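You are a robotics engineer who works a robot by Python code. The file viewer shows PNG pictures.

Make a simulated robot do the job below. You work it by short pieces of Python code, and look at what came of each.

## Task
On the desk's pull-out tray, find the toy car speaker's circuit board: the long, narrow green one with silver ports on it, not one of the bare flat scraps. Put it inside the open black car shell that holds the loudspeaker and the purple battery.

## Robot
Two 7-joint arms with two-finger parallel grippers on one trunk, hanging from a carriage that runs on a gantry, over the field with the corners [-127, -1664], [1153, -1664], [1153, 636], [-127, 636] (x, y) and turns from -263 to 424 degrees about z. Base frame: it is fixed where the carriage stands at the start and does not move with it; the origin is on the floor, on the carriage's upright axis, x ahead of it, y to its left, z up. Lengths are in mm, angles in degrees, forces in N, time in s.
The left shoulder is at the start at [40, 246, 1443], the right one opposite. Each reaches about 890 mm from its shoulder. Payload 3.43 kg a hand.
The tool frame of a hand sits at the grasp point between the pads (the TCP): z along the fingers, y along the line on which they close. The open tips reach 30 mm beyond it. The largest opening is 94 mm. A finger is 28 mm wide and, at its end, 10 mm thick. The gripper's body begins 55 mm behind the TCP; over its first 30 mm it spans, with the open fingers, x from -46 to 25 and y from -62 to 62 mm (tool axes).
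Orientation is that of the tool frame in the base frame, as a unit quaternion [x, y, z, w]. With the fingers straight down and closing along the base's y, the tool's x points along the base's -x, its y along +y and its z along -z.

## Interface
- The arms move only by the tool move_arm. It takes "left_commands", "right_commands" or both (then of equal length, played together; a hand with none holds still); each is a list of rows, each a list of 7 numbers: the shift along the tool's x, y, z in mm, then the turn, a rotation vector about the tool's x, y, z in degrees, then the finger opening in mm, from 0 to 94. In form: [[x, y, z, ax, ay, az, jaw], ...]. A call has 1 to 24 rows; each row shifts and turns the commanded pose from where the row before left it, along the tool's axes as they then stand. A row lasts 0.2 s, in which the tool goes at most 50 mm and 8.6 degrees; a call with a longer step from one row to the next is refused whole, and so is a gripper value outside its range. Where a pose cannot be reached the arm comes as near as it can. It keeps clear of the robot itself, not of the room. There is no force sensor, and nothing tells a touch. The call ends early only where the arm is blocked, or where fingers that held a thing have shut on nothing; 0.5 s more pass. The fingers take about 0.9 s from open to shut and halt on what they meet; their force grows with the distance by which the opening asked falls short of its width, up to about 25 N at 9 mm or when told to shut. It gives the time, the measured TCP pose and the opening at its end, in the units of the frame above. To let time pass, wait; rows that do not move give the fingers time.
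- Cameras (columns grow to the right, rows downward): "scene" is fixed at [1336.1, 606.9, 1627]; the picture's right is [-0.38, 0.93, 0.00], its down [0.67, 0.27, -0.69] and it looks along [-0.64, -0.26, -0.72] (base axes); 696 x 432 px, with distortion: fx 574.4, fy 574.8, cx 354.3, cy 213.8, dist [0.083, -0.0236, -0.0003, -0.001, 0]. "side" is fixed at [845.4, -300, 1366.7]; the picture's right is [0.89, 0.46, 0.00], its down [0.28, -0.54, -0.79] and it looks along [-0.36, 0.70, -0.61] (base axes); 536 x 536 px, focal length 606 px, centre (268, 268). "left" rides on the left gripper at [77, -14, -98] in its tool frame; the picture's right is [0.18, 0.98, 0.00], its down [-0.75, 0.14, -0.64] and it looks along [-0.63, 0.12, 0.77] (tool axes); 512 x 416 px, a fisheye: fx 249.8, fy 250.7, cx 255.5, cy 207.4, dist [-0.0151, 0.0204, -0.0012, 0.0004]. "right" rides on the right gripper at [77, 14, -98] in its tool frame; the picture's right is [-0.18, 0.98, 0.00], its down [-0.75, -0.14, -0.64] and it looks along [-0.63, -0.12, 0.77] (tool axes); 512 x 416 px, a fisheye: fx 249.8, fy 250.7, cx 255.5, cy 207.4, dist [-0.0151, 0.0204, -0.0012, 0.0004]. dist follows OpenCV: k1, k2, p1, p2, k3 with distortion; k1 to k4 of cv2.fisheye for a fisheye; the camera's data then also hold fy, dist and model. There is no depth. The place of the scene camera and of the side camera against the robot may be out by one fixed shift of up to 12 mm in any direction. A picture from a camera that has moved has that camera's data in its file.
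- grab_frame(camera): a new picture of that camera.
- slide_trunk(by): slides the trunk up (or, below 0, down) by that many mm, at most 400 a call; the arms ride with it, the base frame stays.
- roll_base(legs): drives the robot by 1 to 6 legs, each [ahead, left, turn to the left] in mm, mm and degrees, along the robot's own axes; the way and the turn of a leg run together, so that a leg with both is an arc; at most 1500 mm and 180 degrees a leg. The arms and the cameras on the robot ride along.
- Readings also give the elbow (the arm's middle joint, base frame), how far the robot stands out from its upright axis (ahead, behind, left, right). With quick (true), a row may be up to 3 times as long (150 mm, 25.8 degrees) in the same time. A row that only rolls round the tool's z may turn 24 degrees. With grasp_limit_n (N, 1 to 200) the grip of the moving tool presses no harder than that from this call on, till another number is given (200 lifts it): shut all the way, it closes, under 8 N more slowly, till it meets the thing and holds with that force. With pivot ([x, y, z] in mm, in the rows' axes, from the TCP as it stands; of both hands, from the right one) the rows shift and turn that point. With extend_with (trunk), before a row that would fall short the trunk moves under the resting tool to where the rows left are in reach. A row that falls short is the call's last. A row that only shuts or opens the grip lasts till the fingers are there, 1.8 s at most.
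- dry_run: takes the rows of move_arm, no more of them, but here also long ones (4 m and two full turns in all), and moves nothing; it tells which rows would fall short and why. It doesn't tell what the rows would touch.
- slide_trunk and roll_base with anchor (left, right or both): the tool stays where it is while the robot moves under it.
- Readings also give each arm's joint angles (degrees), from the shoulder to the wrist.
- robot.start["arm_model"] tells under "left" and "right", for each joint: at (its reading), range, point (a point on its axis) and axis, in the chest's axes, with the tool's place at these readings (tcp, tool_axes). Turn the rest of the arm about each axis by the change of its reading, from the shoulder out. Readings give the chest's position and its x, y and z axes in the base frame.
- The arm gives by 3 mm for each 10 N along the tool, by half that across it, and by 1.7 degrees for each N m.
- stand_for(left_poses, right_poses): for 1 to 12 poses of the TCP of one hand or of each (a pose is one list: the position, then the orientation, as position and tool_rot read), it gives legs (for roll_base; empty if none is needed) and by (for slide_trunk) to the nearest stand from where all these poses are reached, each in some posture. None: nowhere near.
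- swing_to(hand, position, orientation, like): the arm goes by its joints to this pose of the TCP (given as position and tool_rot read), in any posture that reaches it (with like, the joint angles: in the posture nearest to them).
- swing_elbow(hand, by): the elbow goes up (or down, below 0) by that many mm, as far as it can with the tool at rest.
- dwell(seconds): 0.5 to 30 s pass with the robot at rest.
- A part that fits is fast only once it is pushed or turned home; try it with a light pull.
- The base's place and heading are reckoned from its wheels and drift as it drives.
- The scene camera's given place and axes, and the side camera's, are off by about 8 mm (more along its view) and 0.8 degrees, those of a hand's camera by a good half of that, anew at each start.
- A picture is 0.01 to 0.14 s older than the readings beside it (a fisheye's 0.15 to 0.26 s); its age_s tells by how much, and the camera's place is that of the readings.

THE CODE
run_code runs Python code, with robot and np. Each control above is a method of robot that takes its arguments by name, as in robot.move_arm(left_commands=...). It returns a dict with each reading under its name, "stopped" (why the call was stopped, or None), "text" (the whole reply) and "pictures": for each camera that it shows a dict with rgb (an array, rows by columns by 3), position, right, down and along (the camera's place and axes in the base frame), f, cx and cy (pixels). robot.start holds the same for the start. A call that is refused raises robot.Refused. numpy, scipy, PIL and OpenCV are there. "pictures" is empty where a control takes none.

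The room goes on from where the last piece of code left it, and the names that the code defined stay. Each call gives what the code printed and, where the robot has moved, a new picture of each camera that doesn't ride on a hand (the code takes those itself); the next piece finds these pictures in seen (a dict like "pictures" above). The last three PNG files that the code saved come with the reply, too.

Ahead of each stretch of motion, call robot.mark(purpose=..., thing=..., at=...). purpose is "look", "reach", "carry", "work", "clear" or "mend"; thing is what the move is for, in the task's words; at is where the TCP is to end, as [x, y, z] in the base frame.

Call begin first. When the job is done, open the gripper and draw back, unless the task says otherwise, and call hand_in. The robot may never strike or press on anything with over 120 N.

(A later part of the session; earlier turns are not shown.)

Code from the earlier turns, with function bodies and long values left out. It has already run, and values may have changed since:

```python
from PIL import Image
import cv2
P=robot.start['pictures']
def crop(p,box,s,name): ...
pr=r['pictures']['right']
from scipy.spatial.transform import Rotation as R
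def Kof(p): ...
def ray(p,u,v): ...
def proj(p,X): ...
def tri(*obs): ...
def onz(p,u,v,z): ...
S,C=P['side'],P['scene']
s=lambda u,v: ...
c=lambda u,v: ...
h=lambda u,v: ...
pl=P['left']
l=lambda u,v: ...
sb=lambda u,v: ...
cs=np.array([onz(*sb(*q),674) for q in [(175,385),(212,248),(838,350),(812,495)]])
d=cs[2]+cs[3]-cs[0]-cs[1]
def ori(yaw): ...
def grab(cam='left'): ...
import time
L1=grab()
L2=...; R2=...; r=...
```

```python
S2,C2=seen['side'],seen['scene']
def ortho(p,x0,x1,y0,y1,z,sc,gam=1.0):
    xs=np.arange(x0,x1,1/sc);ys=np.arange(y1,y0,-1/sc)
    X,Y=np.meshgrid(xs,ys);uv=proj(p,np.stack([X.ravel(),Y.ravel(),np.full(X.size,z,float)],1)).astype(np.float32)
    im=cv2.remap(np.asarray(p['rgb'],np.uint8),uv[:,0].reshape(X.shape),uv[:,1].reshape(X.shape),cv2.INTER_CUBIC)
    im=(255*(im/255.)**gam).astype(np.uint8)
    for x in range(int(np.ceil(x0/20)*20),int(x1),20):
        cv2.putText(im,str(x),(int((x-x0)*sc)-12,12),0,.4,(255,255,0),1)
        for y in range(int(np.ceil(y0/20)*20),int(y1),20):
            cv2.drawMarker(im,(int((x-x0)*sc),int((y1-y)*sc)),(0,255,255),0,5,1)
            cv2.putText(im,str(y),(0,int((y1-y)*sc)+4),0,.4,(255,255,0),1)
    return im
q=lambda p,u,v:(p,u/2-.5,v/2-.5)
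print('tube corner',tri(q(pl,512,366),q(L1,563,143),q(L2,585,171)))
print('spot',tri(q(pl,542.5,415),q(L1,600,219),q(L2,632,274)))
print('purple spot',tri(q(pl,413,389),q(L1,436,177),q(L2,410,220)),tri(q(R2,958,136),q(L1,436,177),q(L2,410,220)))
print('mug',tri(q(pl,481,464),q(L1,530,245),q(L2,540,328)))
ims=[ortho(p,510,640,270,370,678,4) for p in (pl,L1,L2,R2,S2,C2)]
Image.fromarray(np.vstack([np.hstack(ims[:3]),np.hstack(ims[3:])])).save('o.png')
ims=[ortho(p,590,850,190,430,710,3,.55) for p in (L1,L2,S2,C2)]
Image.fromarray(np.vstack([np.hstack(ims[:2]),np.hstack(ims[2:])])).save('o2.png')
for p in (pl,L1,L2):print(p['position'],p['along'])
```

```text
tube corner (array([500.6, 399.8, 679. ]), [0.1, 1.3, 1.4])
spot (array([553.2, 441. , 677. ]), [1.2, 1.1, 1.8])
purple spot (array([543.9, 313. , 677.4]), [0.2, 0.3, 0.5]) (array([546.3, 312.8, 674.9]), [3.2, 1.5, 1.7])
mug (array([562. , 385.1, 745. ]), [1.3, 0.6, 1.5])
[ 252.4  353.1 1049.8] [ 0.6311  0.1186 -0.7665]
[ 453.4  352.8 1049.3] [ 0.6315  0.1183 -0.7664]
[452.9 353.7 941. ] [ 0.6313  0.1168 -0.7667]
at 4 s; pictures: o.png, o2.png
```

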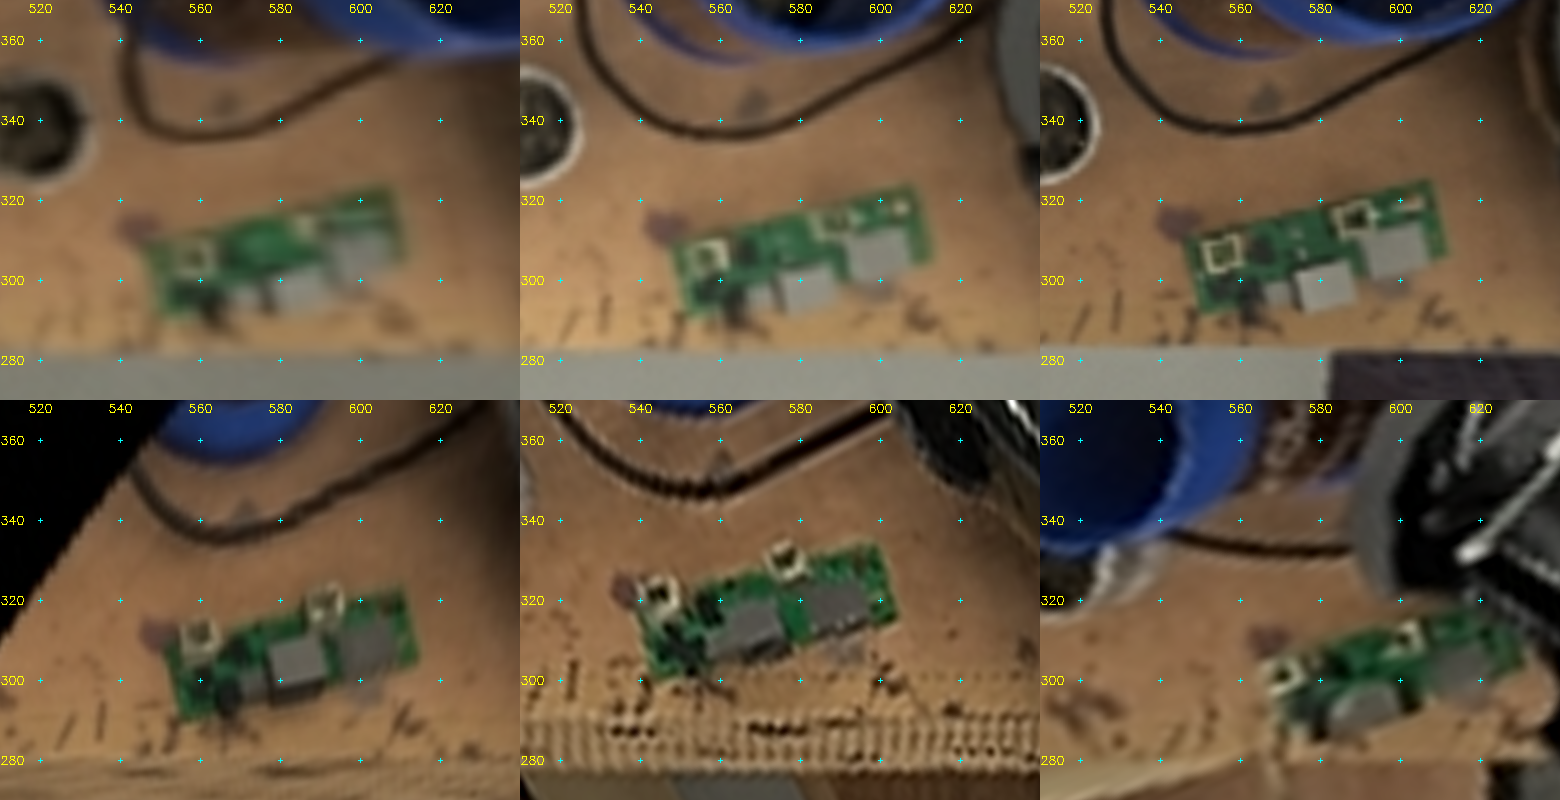

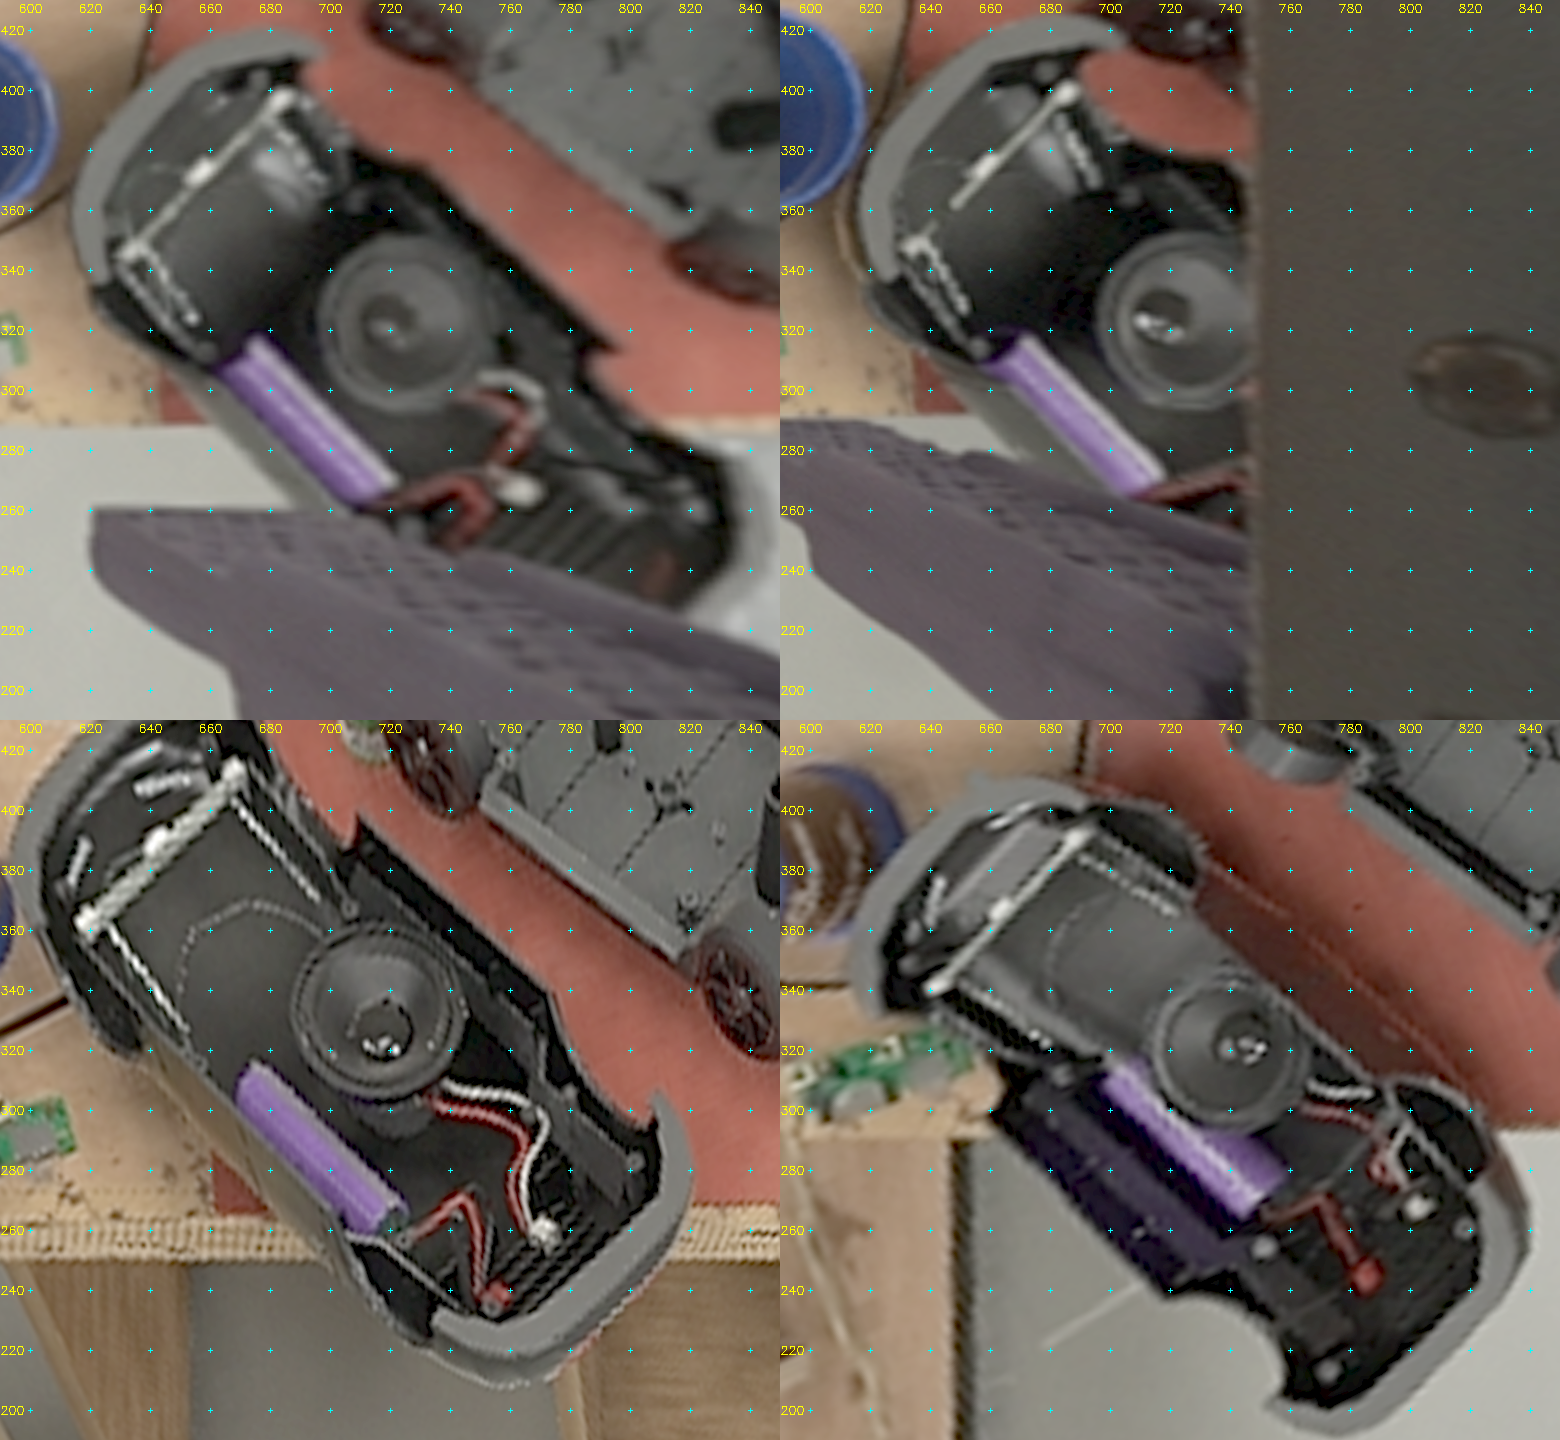

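```python
cur={'p':np.array([530.4,367.9,842.0]),'R':R.from_quat(r['left_tool_rot']),'j':94.}
def rows_for(path,st=None):
    st=st or cur
    p,Rr=st['p'].copy(),st['R'];rows=[]
    for pn,Rn,j in path:
        rows.append([*map(float,Rr.inv().apply(np.array(pn)-p)),*map(float,(Rr.inv()*Rn).as_rotvec(degrees=True)),float(j)])
        p,Rr=np.array(pn,float),Rn
    return rows
def go(path,**k):
    r=robot.move_arm(left_commands=rows_for(path),**k)
    cur.update(p=np.array(path[-1][0],float),R=path[-1][1],j=path[-1][2])
    print('stopped',r['stopped'],'aim',cur['p'],'at',r['left_position'],'rot err',(cur['R'].inv()*R.from_quat(r['left_tool_rot'])).as_rotvec(degrees=True).round(2),'jaw',r['left_gripper_width'],r['left_joint angles'],r['chest position'])
    return r
def bez(p0,p1,p2,n):
    ts=np.linspace(0,1,n+1)[1:];ts=ts*ts*(3-2*ts)*.5+ts*.5
    return [(t,(1-t)**2*np.array(p0,float)+2*t*(1-t)*np.array(p1,float)+t*t*np.array(p2,float)) for t in ts]
path=[(p,ori(14*t),94+(36-94)*min(1,t*1.3)) for t,p in bez(cur['p'],[577,311,835],[579,308,765],6)]
print(robot.dry_run(left_commands=rows_for(path))['text'])
r=go(path)
time.sleep(.4)
L3=grab();r3=r
crop(L3,(0,0,512,416),2,'l3.png')
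crop(L3,(170,100,350,260),6,'l3z.png')
Image.fromarray(np.hstack([ortho(p,510,640,270,370,678,5) for p in (L2,L3)])).save('o.png')
```

```text
every row is in reach
stopped None aim [579. 308. 765.] at [578.7, 306.3, 764.6] rot err [0.   0.   0.22] jaw 35.9 [-7.8, -1.3, 8.9, 96.8, 5.6, -88.8, -0.6] [199.0, -0.3, 1332.7]
at 5 s; pictures: scene, side, l3.png, l3z.png, o.png
```

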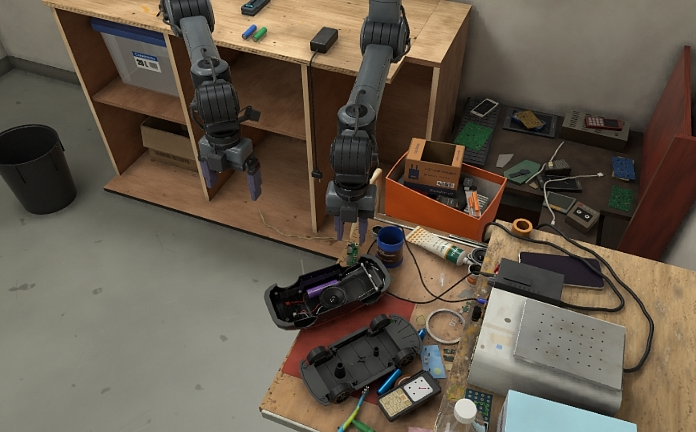

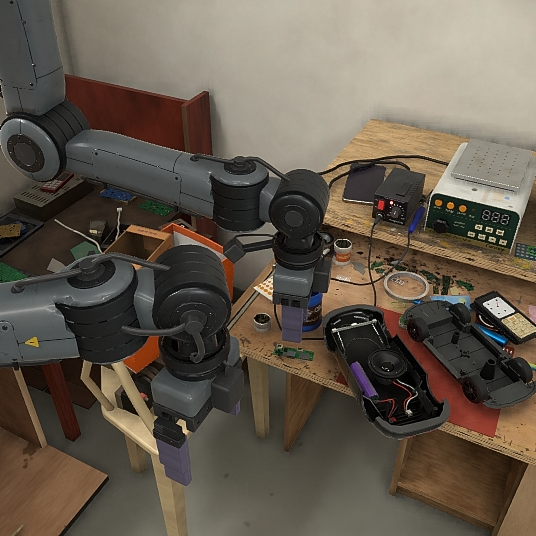

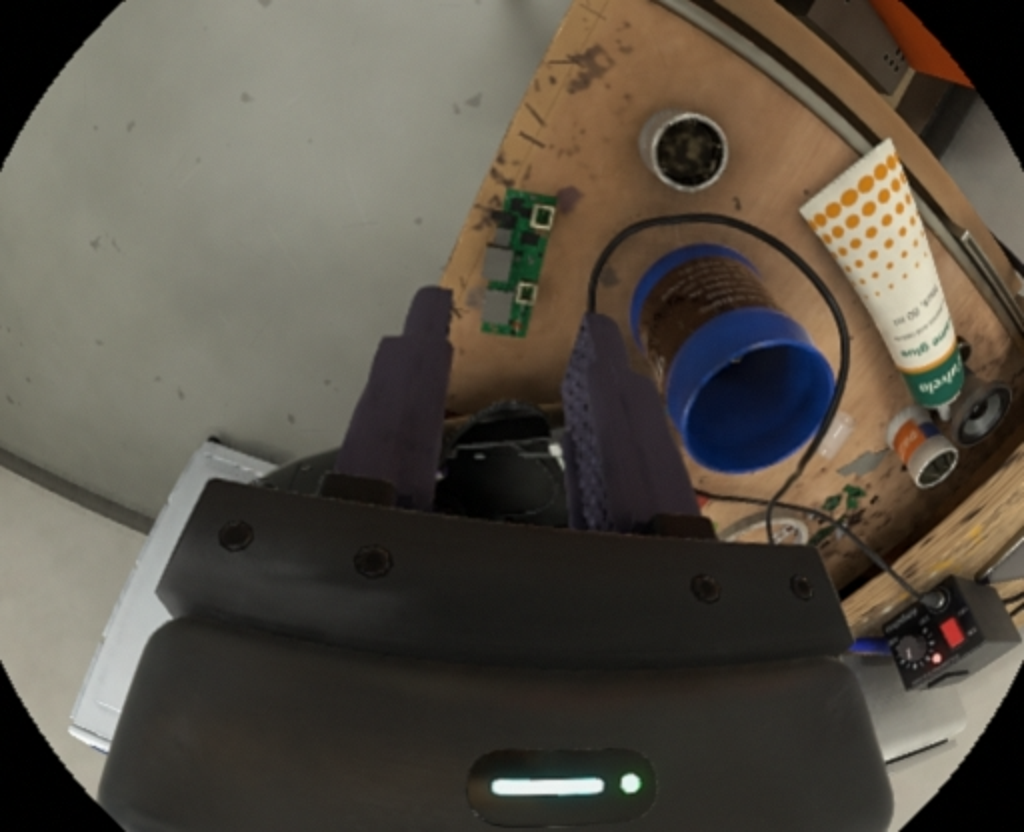

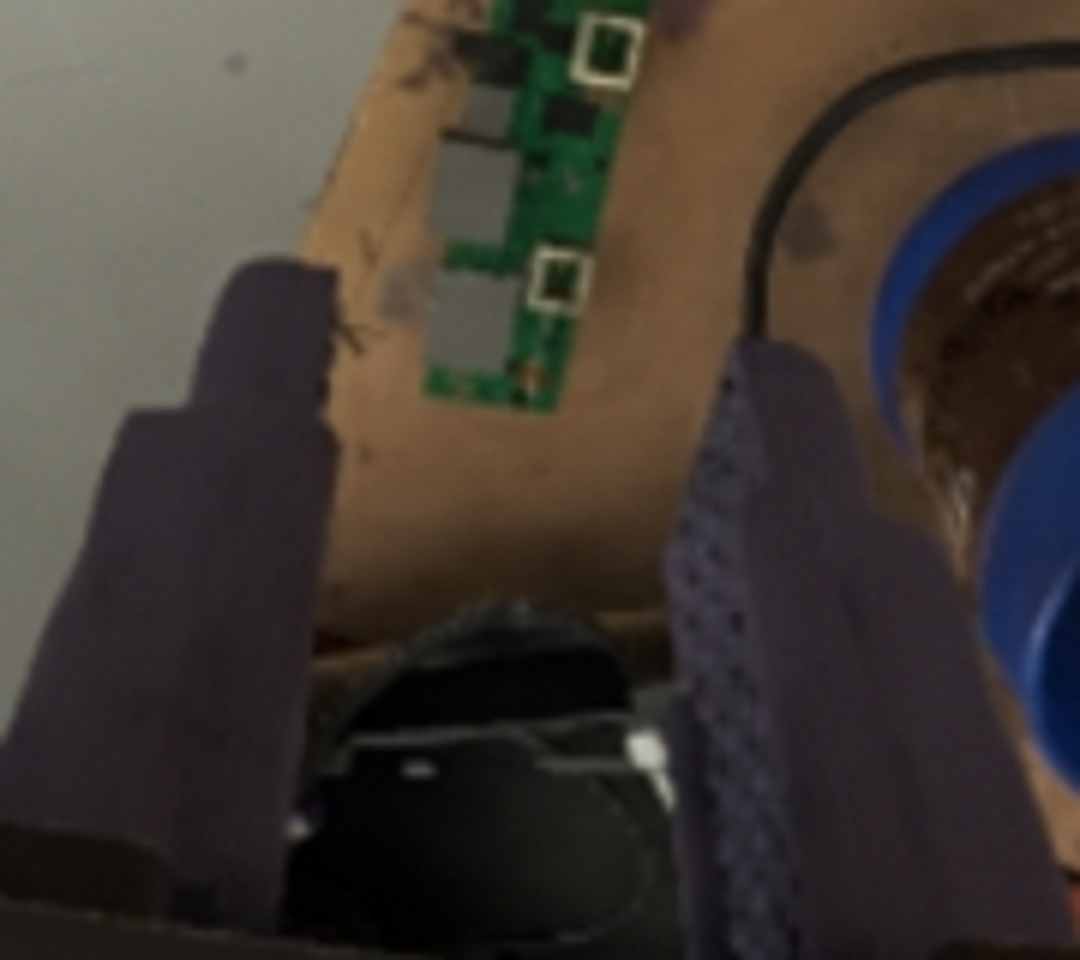

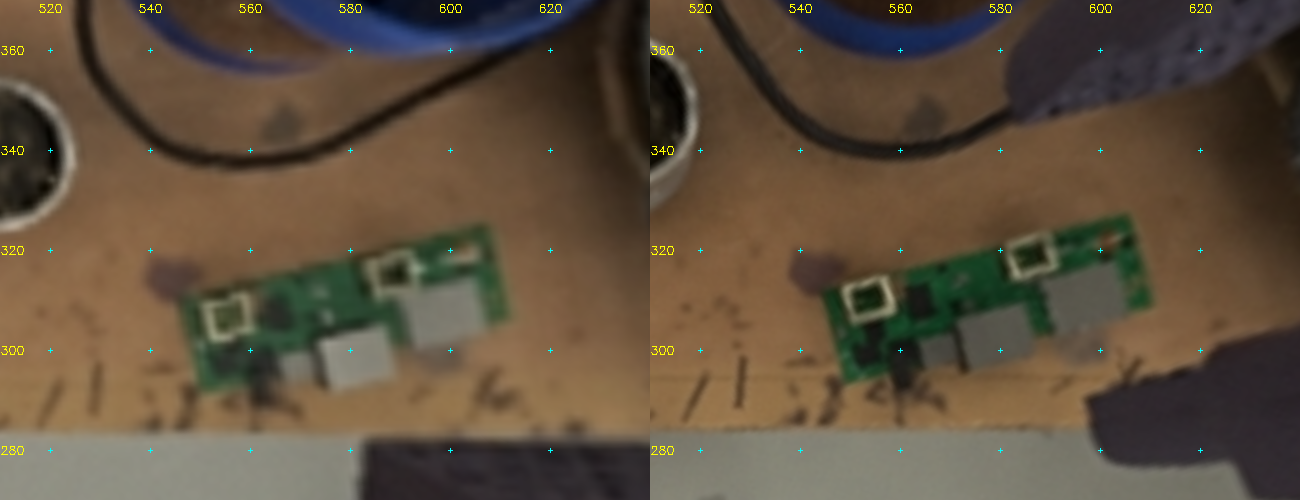

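```python
from scipy.optimize import least_squares
Rt=R.from_quat(r3['left_tool_rot'])
print(Rt.inv().apply(L3['position']-np.array(r3['left_position'])),Rt.inv().apply(L3['position']-cur['p']),L3['position'])
T=dict(L3);T.update(position=np.array([77,-14,-98.]),right=Rt.inv().apply(L3['right']),down=Rt.inv().apply(L3['down']),along=Rt.inv().apply(L3['along']))
def sh(dy):
    t=dict(T);t['position']=T['position']-np.array([0,dy,0]);return t
z6=lambda u,v:(170+u/6-.5,100+v/6-.5)
print('tip corner',tri((sh(-18),*z6(335,268)),(sh(18),*z6(738,338)),q(sh(-47),352,277),q(sh(47),676,333)))
print('far tip corner',tri((sh(18),*z6(667,560)),q(sh(-47),350,357),q(sh(47),648,400)))
def over(p,j,name,box=(140,120,370,230),s=6):
    im=np.array(Image.fromarray(np.asarray(p['rgb'],np.uint8)).crop(box).resize(((box[2]-box[0])*s,(box[3]-box[1])*s),Image.BICUBIC))
    im=(255*(im/255.)**.7).astype(np.uint8)
    for sg in(-1,1):
        pts=np.array([[14,sg*j/2,0],[14,sg*j/2,30],[14,sg*(j/2+10),30],[14,sg*j/2,30],[-14,sg*j/2,30],[-14,sg*j/2,0]],float)
        uv=(proj(T,pts)+.5-box[:2])*s
        cv2.polylines(im,[uv.round().astype(np.int32)],False,(255,255,0),1)
    return im
Image.fromarray(np.vstack([over(L2,94,''),over(L3,36,'')])).save('f.png')
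# tray height by plane-sweep between views
def rect(p,x0,x1,y0,y1,z,sc=2):
    X,Y=np.meshgrid(np.arange(x0,x1,1/sc),np.arange(y0,y1,1/sc));uv=proj(p,np.stack([X.ravel(),Y.ravel(),np.full(X.size,z,float)],1)).astype(np.float32)
    g=cv2.cvtColor(np.asarray(p['rgb'],np.uint8),cv2.COLOR_RGB2GRAY).astype(np.float32)
    return cv2.remap(g,uv[:,0].reshape(X.shape),uv[:,1].reshape(X.shape),cv2.INTER_CUBIC)
def match(pa,pb,x,y,z,w=10,m=8,sc=4):
    a=rect(pa,x-w,x+w,y-w,y+w,z,sc);b=rect(pb,x-w-m,x+w+m,y-w-m,y+w+m,z,sc)
    res=cv2.matchTemplate(b,cv2.GaussianBlur(a,(0,0),2),cv2.TM_CCOEFF_NORMED);_,v,_,loc=cv2.minMaxLoc(res)
    return np.array([x+loc[0]/sc-m,y+loc[1]/sc-m,z]),v
for x,y in [(495,302),(525,296),(541,312),(604,316),(553,441),(506,402),(487,425),(550,298)]:
    obs=[(L3,*proj(L3,np.array([x,y,678.]))[0])];vs=[]
    for p in (pl,L1,L2):
        X,v=match(L3,p,x,y,678);vs.append((round(v,2),X[0]-x,X[1]-y));obs.append((p,*proj(p,X)[0]))
    print(x,y,tri(*obs),tri(obs[0],obs[2],obs[3])[0],np.array(vs).tolist())
```

```text
[ 77.67659881 -12.76385513 -98.9       ] [ 78.37292486 -14.34345319 -98.5       ] [506.3 275.4 863.5]
tip corner (array([16.5, -0.1, 24.2]), [0.8, 0.7, 0.4, 0.4])
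far tip corner (array([-9.6,  0.2, 24.2]), [0.3, 0.5, 0.4])
495 302 (array([496. , 300.8, 679.8]), [1.3, 1.3, 1.9, 0.6]) [495.9 301.3 683.3] [[0.95, 1.25, -2.5], [0.98, 3.0, -2.0], [0.99, 1.0, -1.0]]
525 296 (array([525.7, 294.6, 680.3]), [1.4, 1.3, 1.9, 0.5]) [525.2 295.3 683.9] [[0.81, 1.5, -2.75], [0.91, 3.0, -2.25], [0.93, 1.0, -1.5]]
541 312 (array([541.6, 310.8, 679.9]), [1.2, 0.8, 2.0, 0.8]) [541.3 311.1 681.9] [[0.88, 1.5, -2.0], [0.92, 3.0, -2.25], [0.91, 0.75, -0.75]]
604 316 (array([602.8, 313.3, 682.8]), [2.1, 1.7, 2.1, 0.4]) [601.9 313.8 685.3] [[0.89, 2.0, -4.5], [0.89, 3.0, -4.0], [0.87, 1.75, -3.0]]
553 441 (array([551.4, 434.5, 679.4]), [4.0, 4.8, 3.0, 1.2]) [550.1 430.8 689. ] [[0.27, -6.5, -7.0], [0.31, 1.25, -8.0], [0.16, -0.25, -7.0]]
506 402 (array([507.5, 396.3, 686.4]), [1.5, 0.6, 2.5, 1.0]) [507.5 396.  687.6] [[0.72, 6.75, -5.0], [0.67, 5.25, -5.25], [0.64, 2.75, -3.5]]
487 425 (array([489.3, 419.7, 680.6]), [3.1, 3.6, 4.2, 1.4]) [489.7 416.1 690.1] [[0.83, -0.25, -4.5], [0.85, 6.0, -7.25], [0.89, 4.0, -4.75]]
550 298 (array([549.9, 295.7, 682.1]), [2.0, 1.8, 1.9, 0.1]) [548.7 296.7 687.5] [[0.89, 1.75, -4.25], [0.94, 3.0, -3.25], [0.88, 1.5, -3.25]]
at 5 s; pictures: f.png
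```

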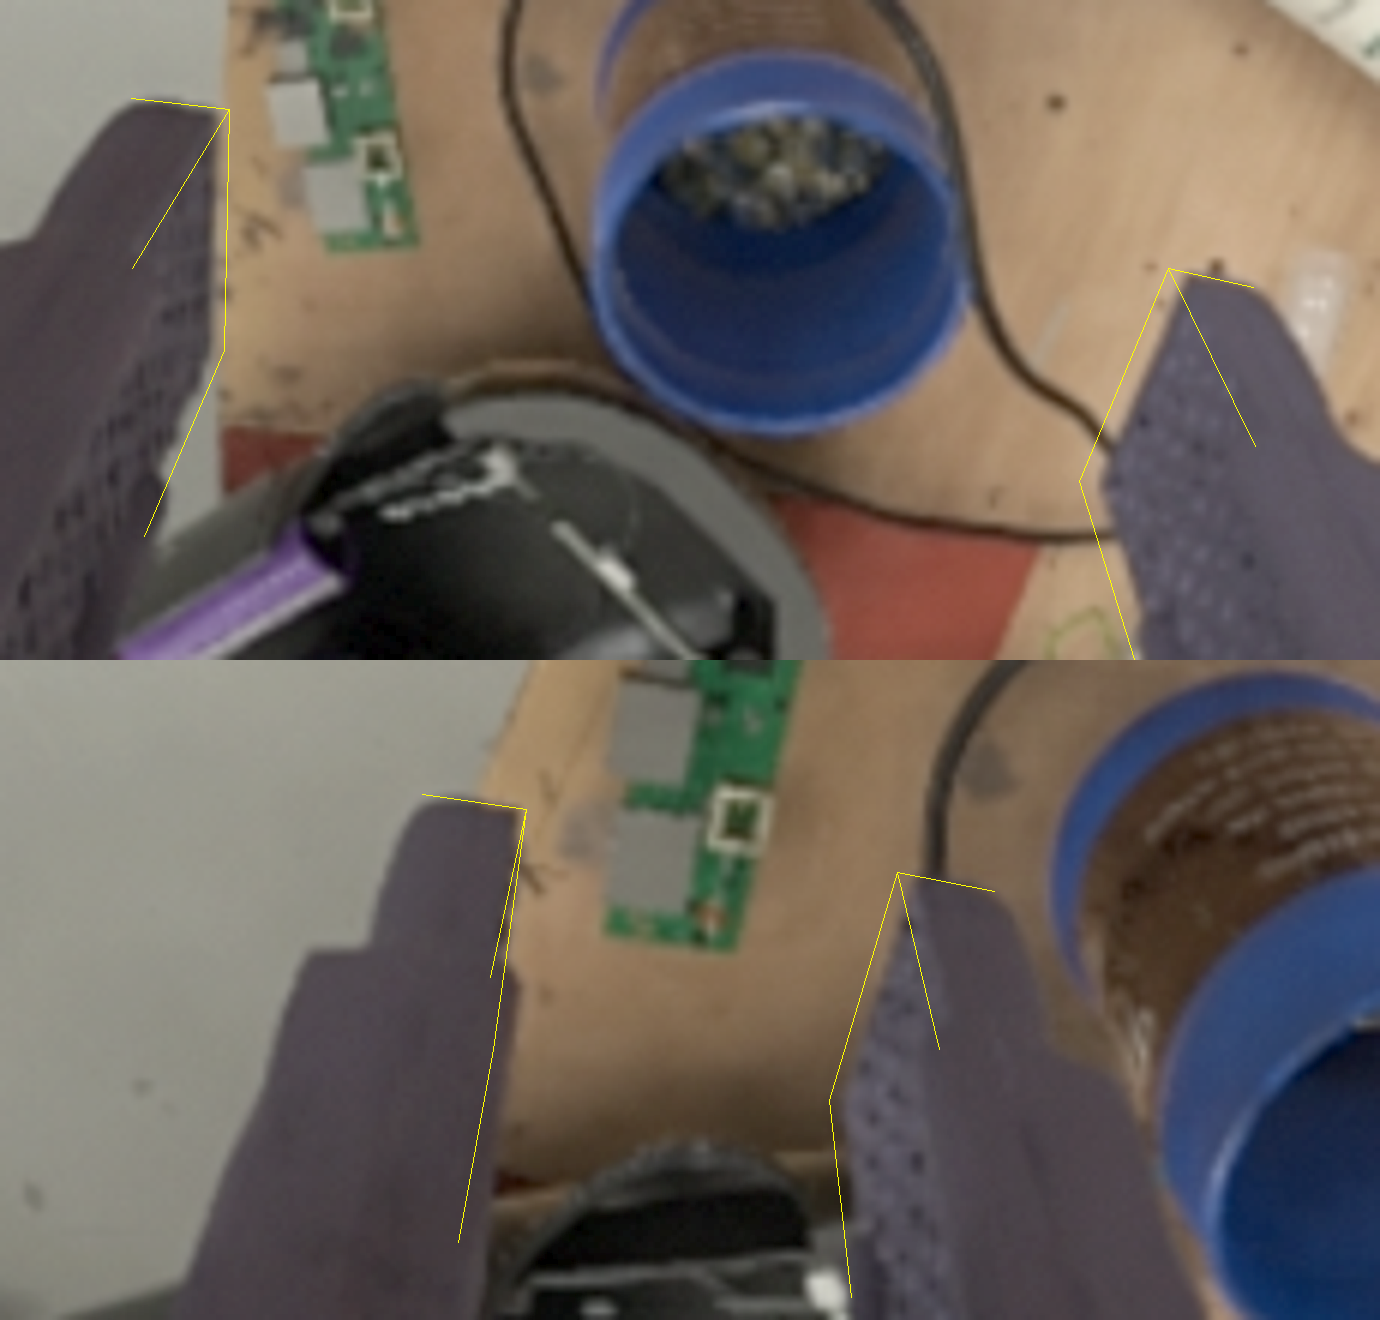

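```python
S3,C3=seen['side'],seen['scene']
ims=[ortho(p,455,625,270,460,678,3) for p in (pl,L1,L2,L3,S,R2)]
Image.fromarray(np.vstack([np.hstack(ims[:3]),np.hstack(ims[3:])])).save('o.png')
def fingers_over(p,pos,Rr,j,w=45,s=8):
    c0=proj(p,np.array(pos)+Rr.apply([0,0,15]))[0].round().astype(int);box=(c0[0]-w,c0[1]-w+10,c0[0]+w,c0[1]+w-10)
    im=np.array(Image.fromarray(np.asarray(p['rgb'],np.uint8)).crop(box).resize(((box[2]-box[0])*s,(box[3]-box[1])*s),Image.BICUBIC))
    for sg in(-1,1):
        pts=np.array([[14,sg*j/2,30],[14,sg*(j/2+10),30],[-14,sg*(j/2+10),30],[-14,sg*j/2,30]],float)
        uv=(proj(p,Rr.apply(pts)+pos)+.5-box[:2])*s
        cv2.polylines(im,[uv.round().astype(np.int32)],True,(255,255,0),1)
    return im
st=[([331,367.7,952],ori(0),94),([530.4,367.7,841.6],ori(0),94),([579,307.5,764.7],ori(14),36)]
Image.fromarray(np.vstack([np.hstack([fingers_over(p,*a,s=6) for p,a in zip(ps,st)]) for ps in((S,S2,S3),(C,C2,C3))])).save('f.png')
```

```text
at 5 s; pictures: o.png, f.png
```

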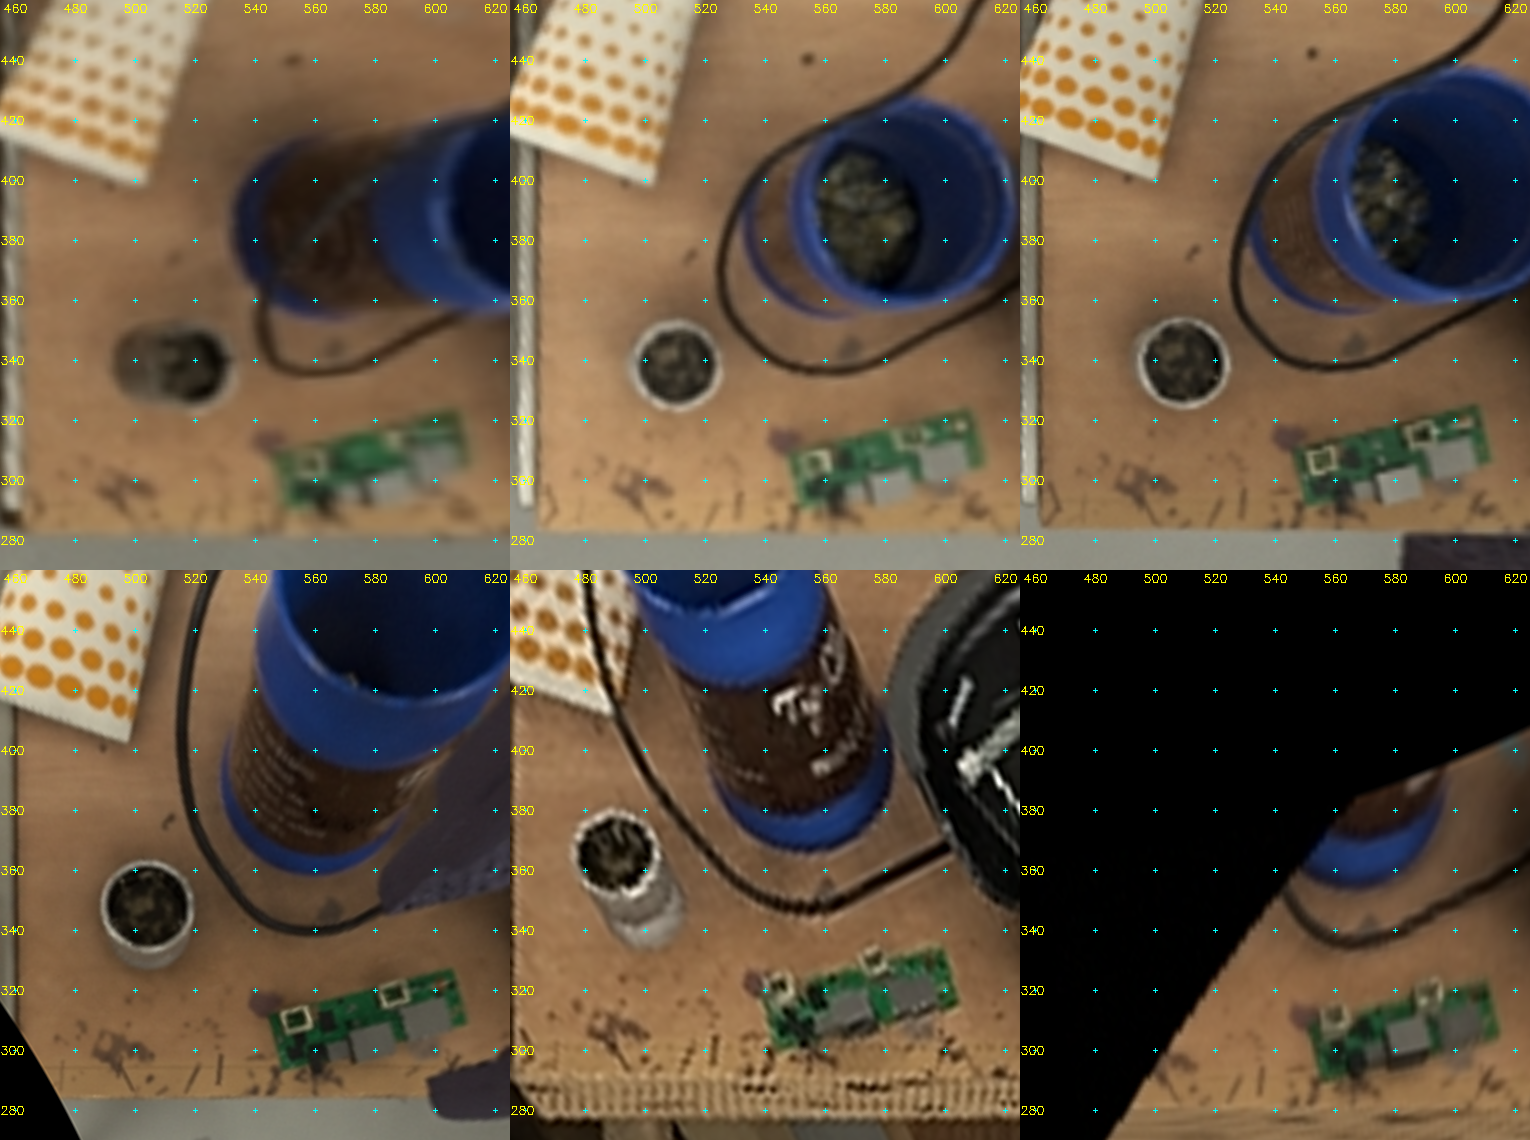

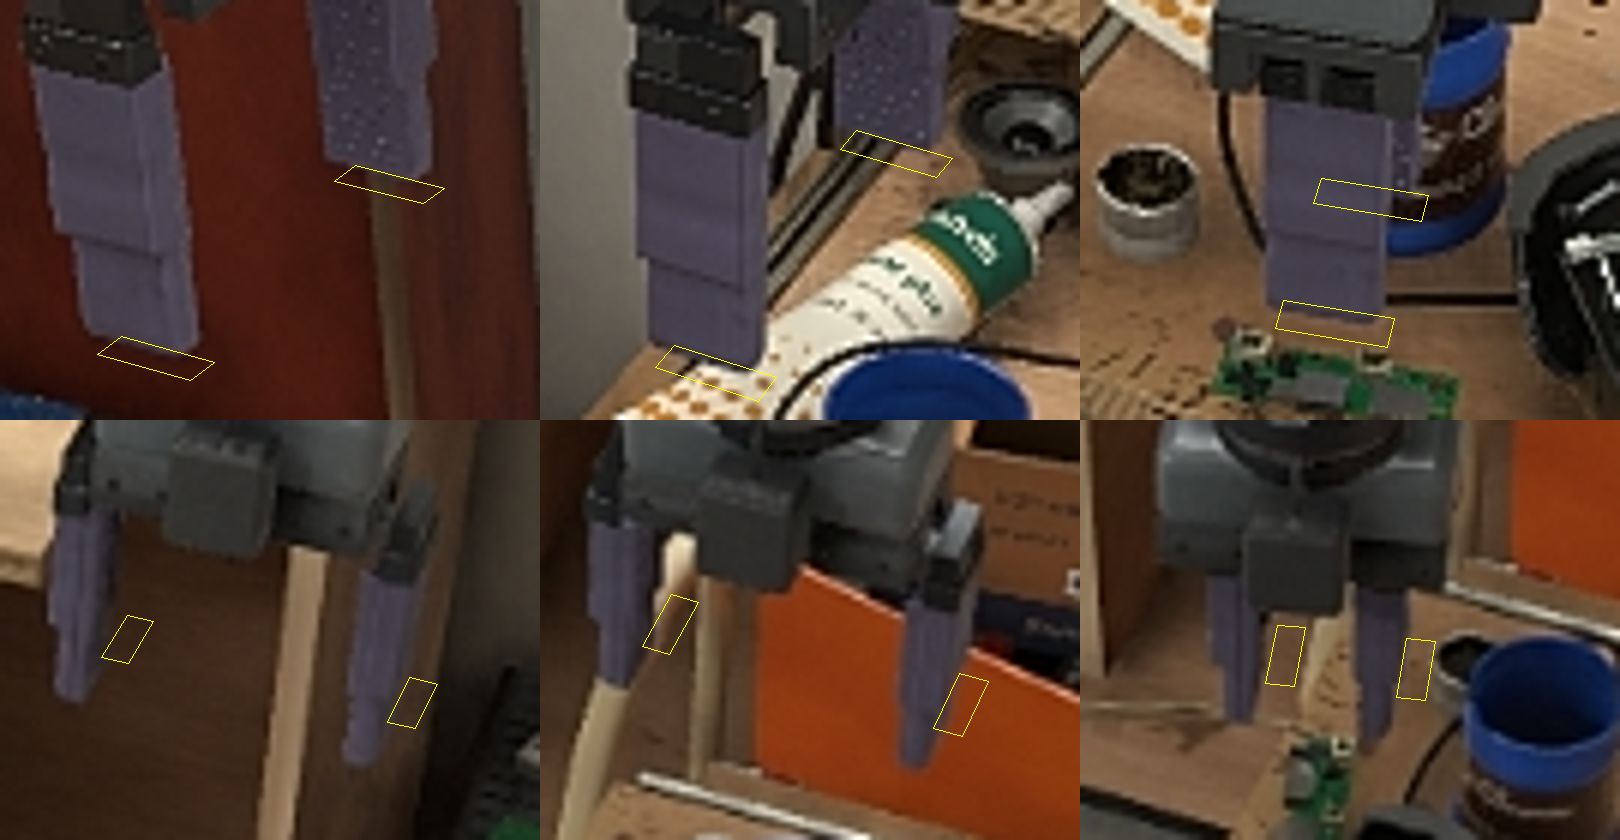

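```python
views={'pl':pl,'L1':L1,'L2':L2,'L3':L3,'S':S,'R2':R2,'C':C}
mount={'pl':0,'L1':0,'L2':0,'L3':0,'S':1,'C':2,'R2':3}
off={'pl':(0,0),'L1':(510,0),'L2':(1020,0),'L3':(0,570),'S':(510,570),'R2':(1020,570)}
def o1(n,u,v): return (n,proj(views[n],np.array([455+(u-off[n][0])/3,460-(v-off[n][1])/3,678.]))[0])
off2={'L1':(0,0),'L2':(780,0),'S':(0,720),'C':(780,720)}
def o2(n,u,v): return (n,proj(views[n],np.array([590+(u-off2[n][0])/3,430-(v-off2[n][1])/3,710.]))[0])
F={}
def add(name,dz,f,**k): F[name]=[dz,[f(n,*uv) for n,uv in k.items()]]
add('purple',0,o1,pl=(269,440),L1=(783,439),L2=(1287,436),L3=(263,1003),S=(755,982),R2=(1301,1015))
add('tri',0,o1,pl=(335,348),L1=(850,347),L2=(1355,344),L3=(329,911),S=(826,891),R2=(1370,925))
add('dot',0,o1,pl=(292,60),L1=(807,59),L2=(1311,53));F['dot'][1]+=[('S',np.array(s(469,277)[1:])),('C',np.array(c(727,353)[1:]))]
add('mark',0,o1,L1=(690,256),L2=(1192,252),L3=(168,822))
add('BR',1.3,o1,pl=(471,463),L1=(985,465),L2=(1491,462),L3=(467,1023),S=(959,1005),R2=(1500,1038))
add('TR',1.6,o1,pl=(458,410),L1=(971,409),L2=(1478,406),L3=(453,969),S=(946,947),R2=(1488,980))
add('BL',1.0,o1,pl=(288,510),L1=(799,509),L2=(1306,506),L3=(281,1071),S=(775,1050),R2=(1321,1081))
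for nm,(x,y),vs in [('stA',(495,302),['pl','L1','L2','S']),('stB',(526,296),['L1','L2','R2'])]:
    F[nm]=[0,[('L3',proj(L3,np.array([x,y,678.]))[0])]]
    for n in vs:
        X,v=match(L3,views[n],x,y,678,m=12 if n=='S' else 7);print(nm,n,X,round(v,2));F[nm][1].append((n,proj(views[n],X)[0]))
add('conn1',None,o1,pl=(310,463),L1=(816,461),L2=(1322,459),L3=(296,1019),S=(780,985),R2=(1335,1015))
add('conn2',None,o1,L1=(911,436),L2=(1421,434),L3=(394,993),S=(874,959),R2=(1429,991))
add('barA',None,o2,L1=(130,250),L2=(915,243),S=(88,920),C=(934,987));F['barA'][1].append(('L3',np.array(q(L3,556,449)[1:])))
add('barB',None,o2,L1=(285,98),L2=(1068,91),S=(233,770),C=(1085,836))
add('barM',None,o2,L1=(200,170),L2=(988,166),S=(157,840),C=(1001,912))
add('wconn',None,o2,L1=(517,491),S=(543,1231),C=(1418,1206))
add('boss1',None,o2,L1=(206,353),L2=(980,351),S=(193,1050),C=(1060,1075))
add('boss2',None,o2,L1=(354,203),L2=(1130,195),S=(349,908))
add('spk',None,o2,L1=(406,325),S=(380,1011),C=(1232,1055))
add('boss3',None,o2,L1=(693,510),S=(636,1162),C=(1464,1228))
add('boss4',None,o2,L1=(407,527),S=(406,1240),C=(1264,1246))
def adj(p,m,dp=0):
    B=np.stack([p['right'],p['down'],p['along']],1);B2=B@R.from_rotvec(m[3:],degrees=True).as_matrix()
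    o=dict(p);o.update(position=p['position']+B@m[:3]+dp,right=B2[:,0],down=B2[:,1],along=B2[:,2]);return o
tips=[((13.3,-18,30),z6(335,268)),((13.3,18,30),z6(738,338)),((13.3,-47,30),q(0,352,277)[1:]),((13.3,47,30),q(0,676,333)[1:]),((-13.3,18,30),z6(667,560)),((-13.3,-47,30),q(0,350,357)[1:]),((-13.3,47,30),q(0,648,400)[1:])]
ft=[('S',[331,414.7,922],(-11,-23.5),1),('S',[530.4,414.7,811.6],(-8,-27),0),('S',[585,281,734.7],(-9,-24),0),('C',[345,367.7,922],(-45,41),1),('C',[544,420,811.6],(-36,37),0),('C',[592,311,734.7],(-39,38),0)]
def BA():
    hv=[n for n in views if n not in 'SC'];names=list(F)
    X0=np.array([tri(*[(views[n],*uv) for n,uv in F[k][1]])[0] for k in names])
    def unpack(x):
        M=x[:24].reshape(4,6);zt,gap=x[24:26];odo=np.array([*x[26:28],0]);D=x[28:28+3*len(hv)].reshape(-1,3);X=x[28+3*len(hv):].reshape(-1,3)
        V={n:adj(views[n],M[mount[n]],(D[hv.index(n)] if n in hv else 0)+(odo if n=='pl' else 0)) for n in views}
        return M,zt,gap,odo,D,X,V
    def res(x):
        M,zt,gap,odo,D,X,V=unpack(x);o=[]
        for i,(a,b) in enumerate([(3,.3),(8,.5),(8,.5),(3,.3)]):o+=[M[i,:3]/a,M[i,3:]/b]
        o+=[D.ravel()/.8,odo[:2]/3,[gap/.5]]
        for k,Xi in zip(names,X):
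            dz,ob=F[k]
            if dz is not None:o.append([(Xi[2]-zt-dz)/(.05 if dz==0 else .5)])
            for n,uv in ob:o.append((proj(V[n],Xi)[0]-uv)/(.35 if dz is not None else .7))
        Tt=adj(T,M[0])
        for X_,uv in tips:o.append((proj(Tt,np.array(X_,float)+[0,np.sign(X_[1])*gap,0])[0]-uv)/1.)
        for n,X_,d,f in ft:
            X_=np.array(X_,float);o.append((proj(V[n],X_+f*odo)[0]-proj(views[n],X_)[0]-np.array(d)/6)/.7)
        return np.concatenate(o)
    so=least_squares(res,np.r_[np.zeros(24),677,0,0,0,np.zeros(3*len(hv)),X0.ravel()],loss='soft_l1')
    M,zt,gap,odo,D,X,V=unpack(so.x);sd=np.sqrt(np.diag(np.linalg.inv(so.jac.T@so.jac)))
    print('rms',np.sqrt(np.mean(so.fun**2)),'tray',zt,sd[24],'gap',gap,'odo',odo);print(M.round(2),dict(zip(hv,D.round(1))))
    for k,Xi in zip(names,X):print(k,Xi.round(1))
    return M,zt,V,dict(zip(names,X))
M,zt,V,XX=BA()
```

```text
stA pl [496.25 299.5  678.  ] 0.95
stA L1 [498. 300. 678.] 0.98
stA L2 [496. 301. 678.] 0.99
stA S [489.75 309.   678.  ] 0.96
stB L1 [529.   293.75 678.  ] 0.91
stB L2 [527.  294.5 678. ] 0.93
stB R2 [533. 292. 678.] 0.95
rms 5.83993030458145 tray 676.6775207513522 1.0312931132199332 gap 1.177474837566082 odo [ 1.7202062 -0.7082288  0.       ]
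[[-2.56  0.06  2.26  0.19  0.68  0.52]
 [ 1.13 -0.14  5.16 -0.44  0.1   0.04]
 [ 8.37  0.94  4.39  0.7   0.21  0.08]
 [-0.24 -2.12 -5.08  0.    0.14 -0.16]] {'pl': array([-0. ,  0.6,  0.4]), 'L1': array([-1.3, -0.1,  0.5]), 'L2': array([ 0.2,  0.1, -0.5]), 'L3': array([0.6, 0.2, 0. ]), 'R2': array([-0.2,  0. ,  0.1])}
purple [543.8 316.5 676.7]
tri [566.3 347.1 676.7]
dot [552.9 444.1 676.7]
mark [512.6 377.4 676.7]
BR [610.4 308.7 677.8]
TR [606.  326.9 678.3]
BL [549.7 293.6 677.6]
stA [496.3 302.8 676.7]
stB [527.3 296.7 676.7]
conn1 [553.4 309.9 682.8]
conn2 [584.6 318.1 683.2]
barA [626.9 349.6 717.2]
barB [676.3 398.4 717.4]
barM [649.7 374.5 718.1]
wconn [772.7 266.7 693.9]
boss1 [658.2 314.8 705.8]
boss2 [709.6 365.8 704. ]
spk [721.1 324.3 711.2]
boss3 [805.1 267.8 719.7]
boss4 [727.3 256.4 703. ]
at 5 s; pictures: none, as the robot has not moved
```

```python
for k in F:
    for n,uv in F[k][1]:
        e=proj(V[n],XX[k])[0]-uv
        if np.abs(e).max()>1.2:print(k,n,e.round(1))
robot.mark(purpose='reach',thing="the toy car speaker's circuit board",at=[578.5,310,707.3])
r=go([([578.8,309,750],ori(14),30),([578.7,310,730],ori(14),30),([578.7,310,716],ori(14),30),([578.7,310,710],ori(14),30),([578.7,310,707.3],ori(14),30)])
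time.sleep(.4)
L4=grab();r4=r
crop(L4,(0,0,512,416),2,'l4.png')
crop(L4,(190,110,320,240),8,'l4z.png')
S4=grab('side');crop(S4,(262,310,326,375),14,'sb.png')
```

```text
dot S [-23.3   9.6]
dot C [-15.7 -13.6]
barB S [ 1.3 -0.4]
stopped None aim [578.7 310.  707.3] at [578.2, 309.9, 711.3] rot err [0.   0.   0.11] jaw 30.1 [-5.8, -1.9, 10.5, 86.1, 4.8, -80.0, -1.4] [198.9, -0.3, 1332.9]
at 7 s; pictures: scene, side, l4.png, l4z.png, sb.png
```

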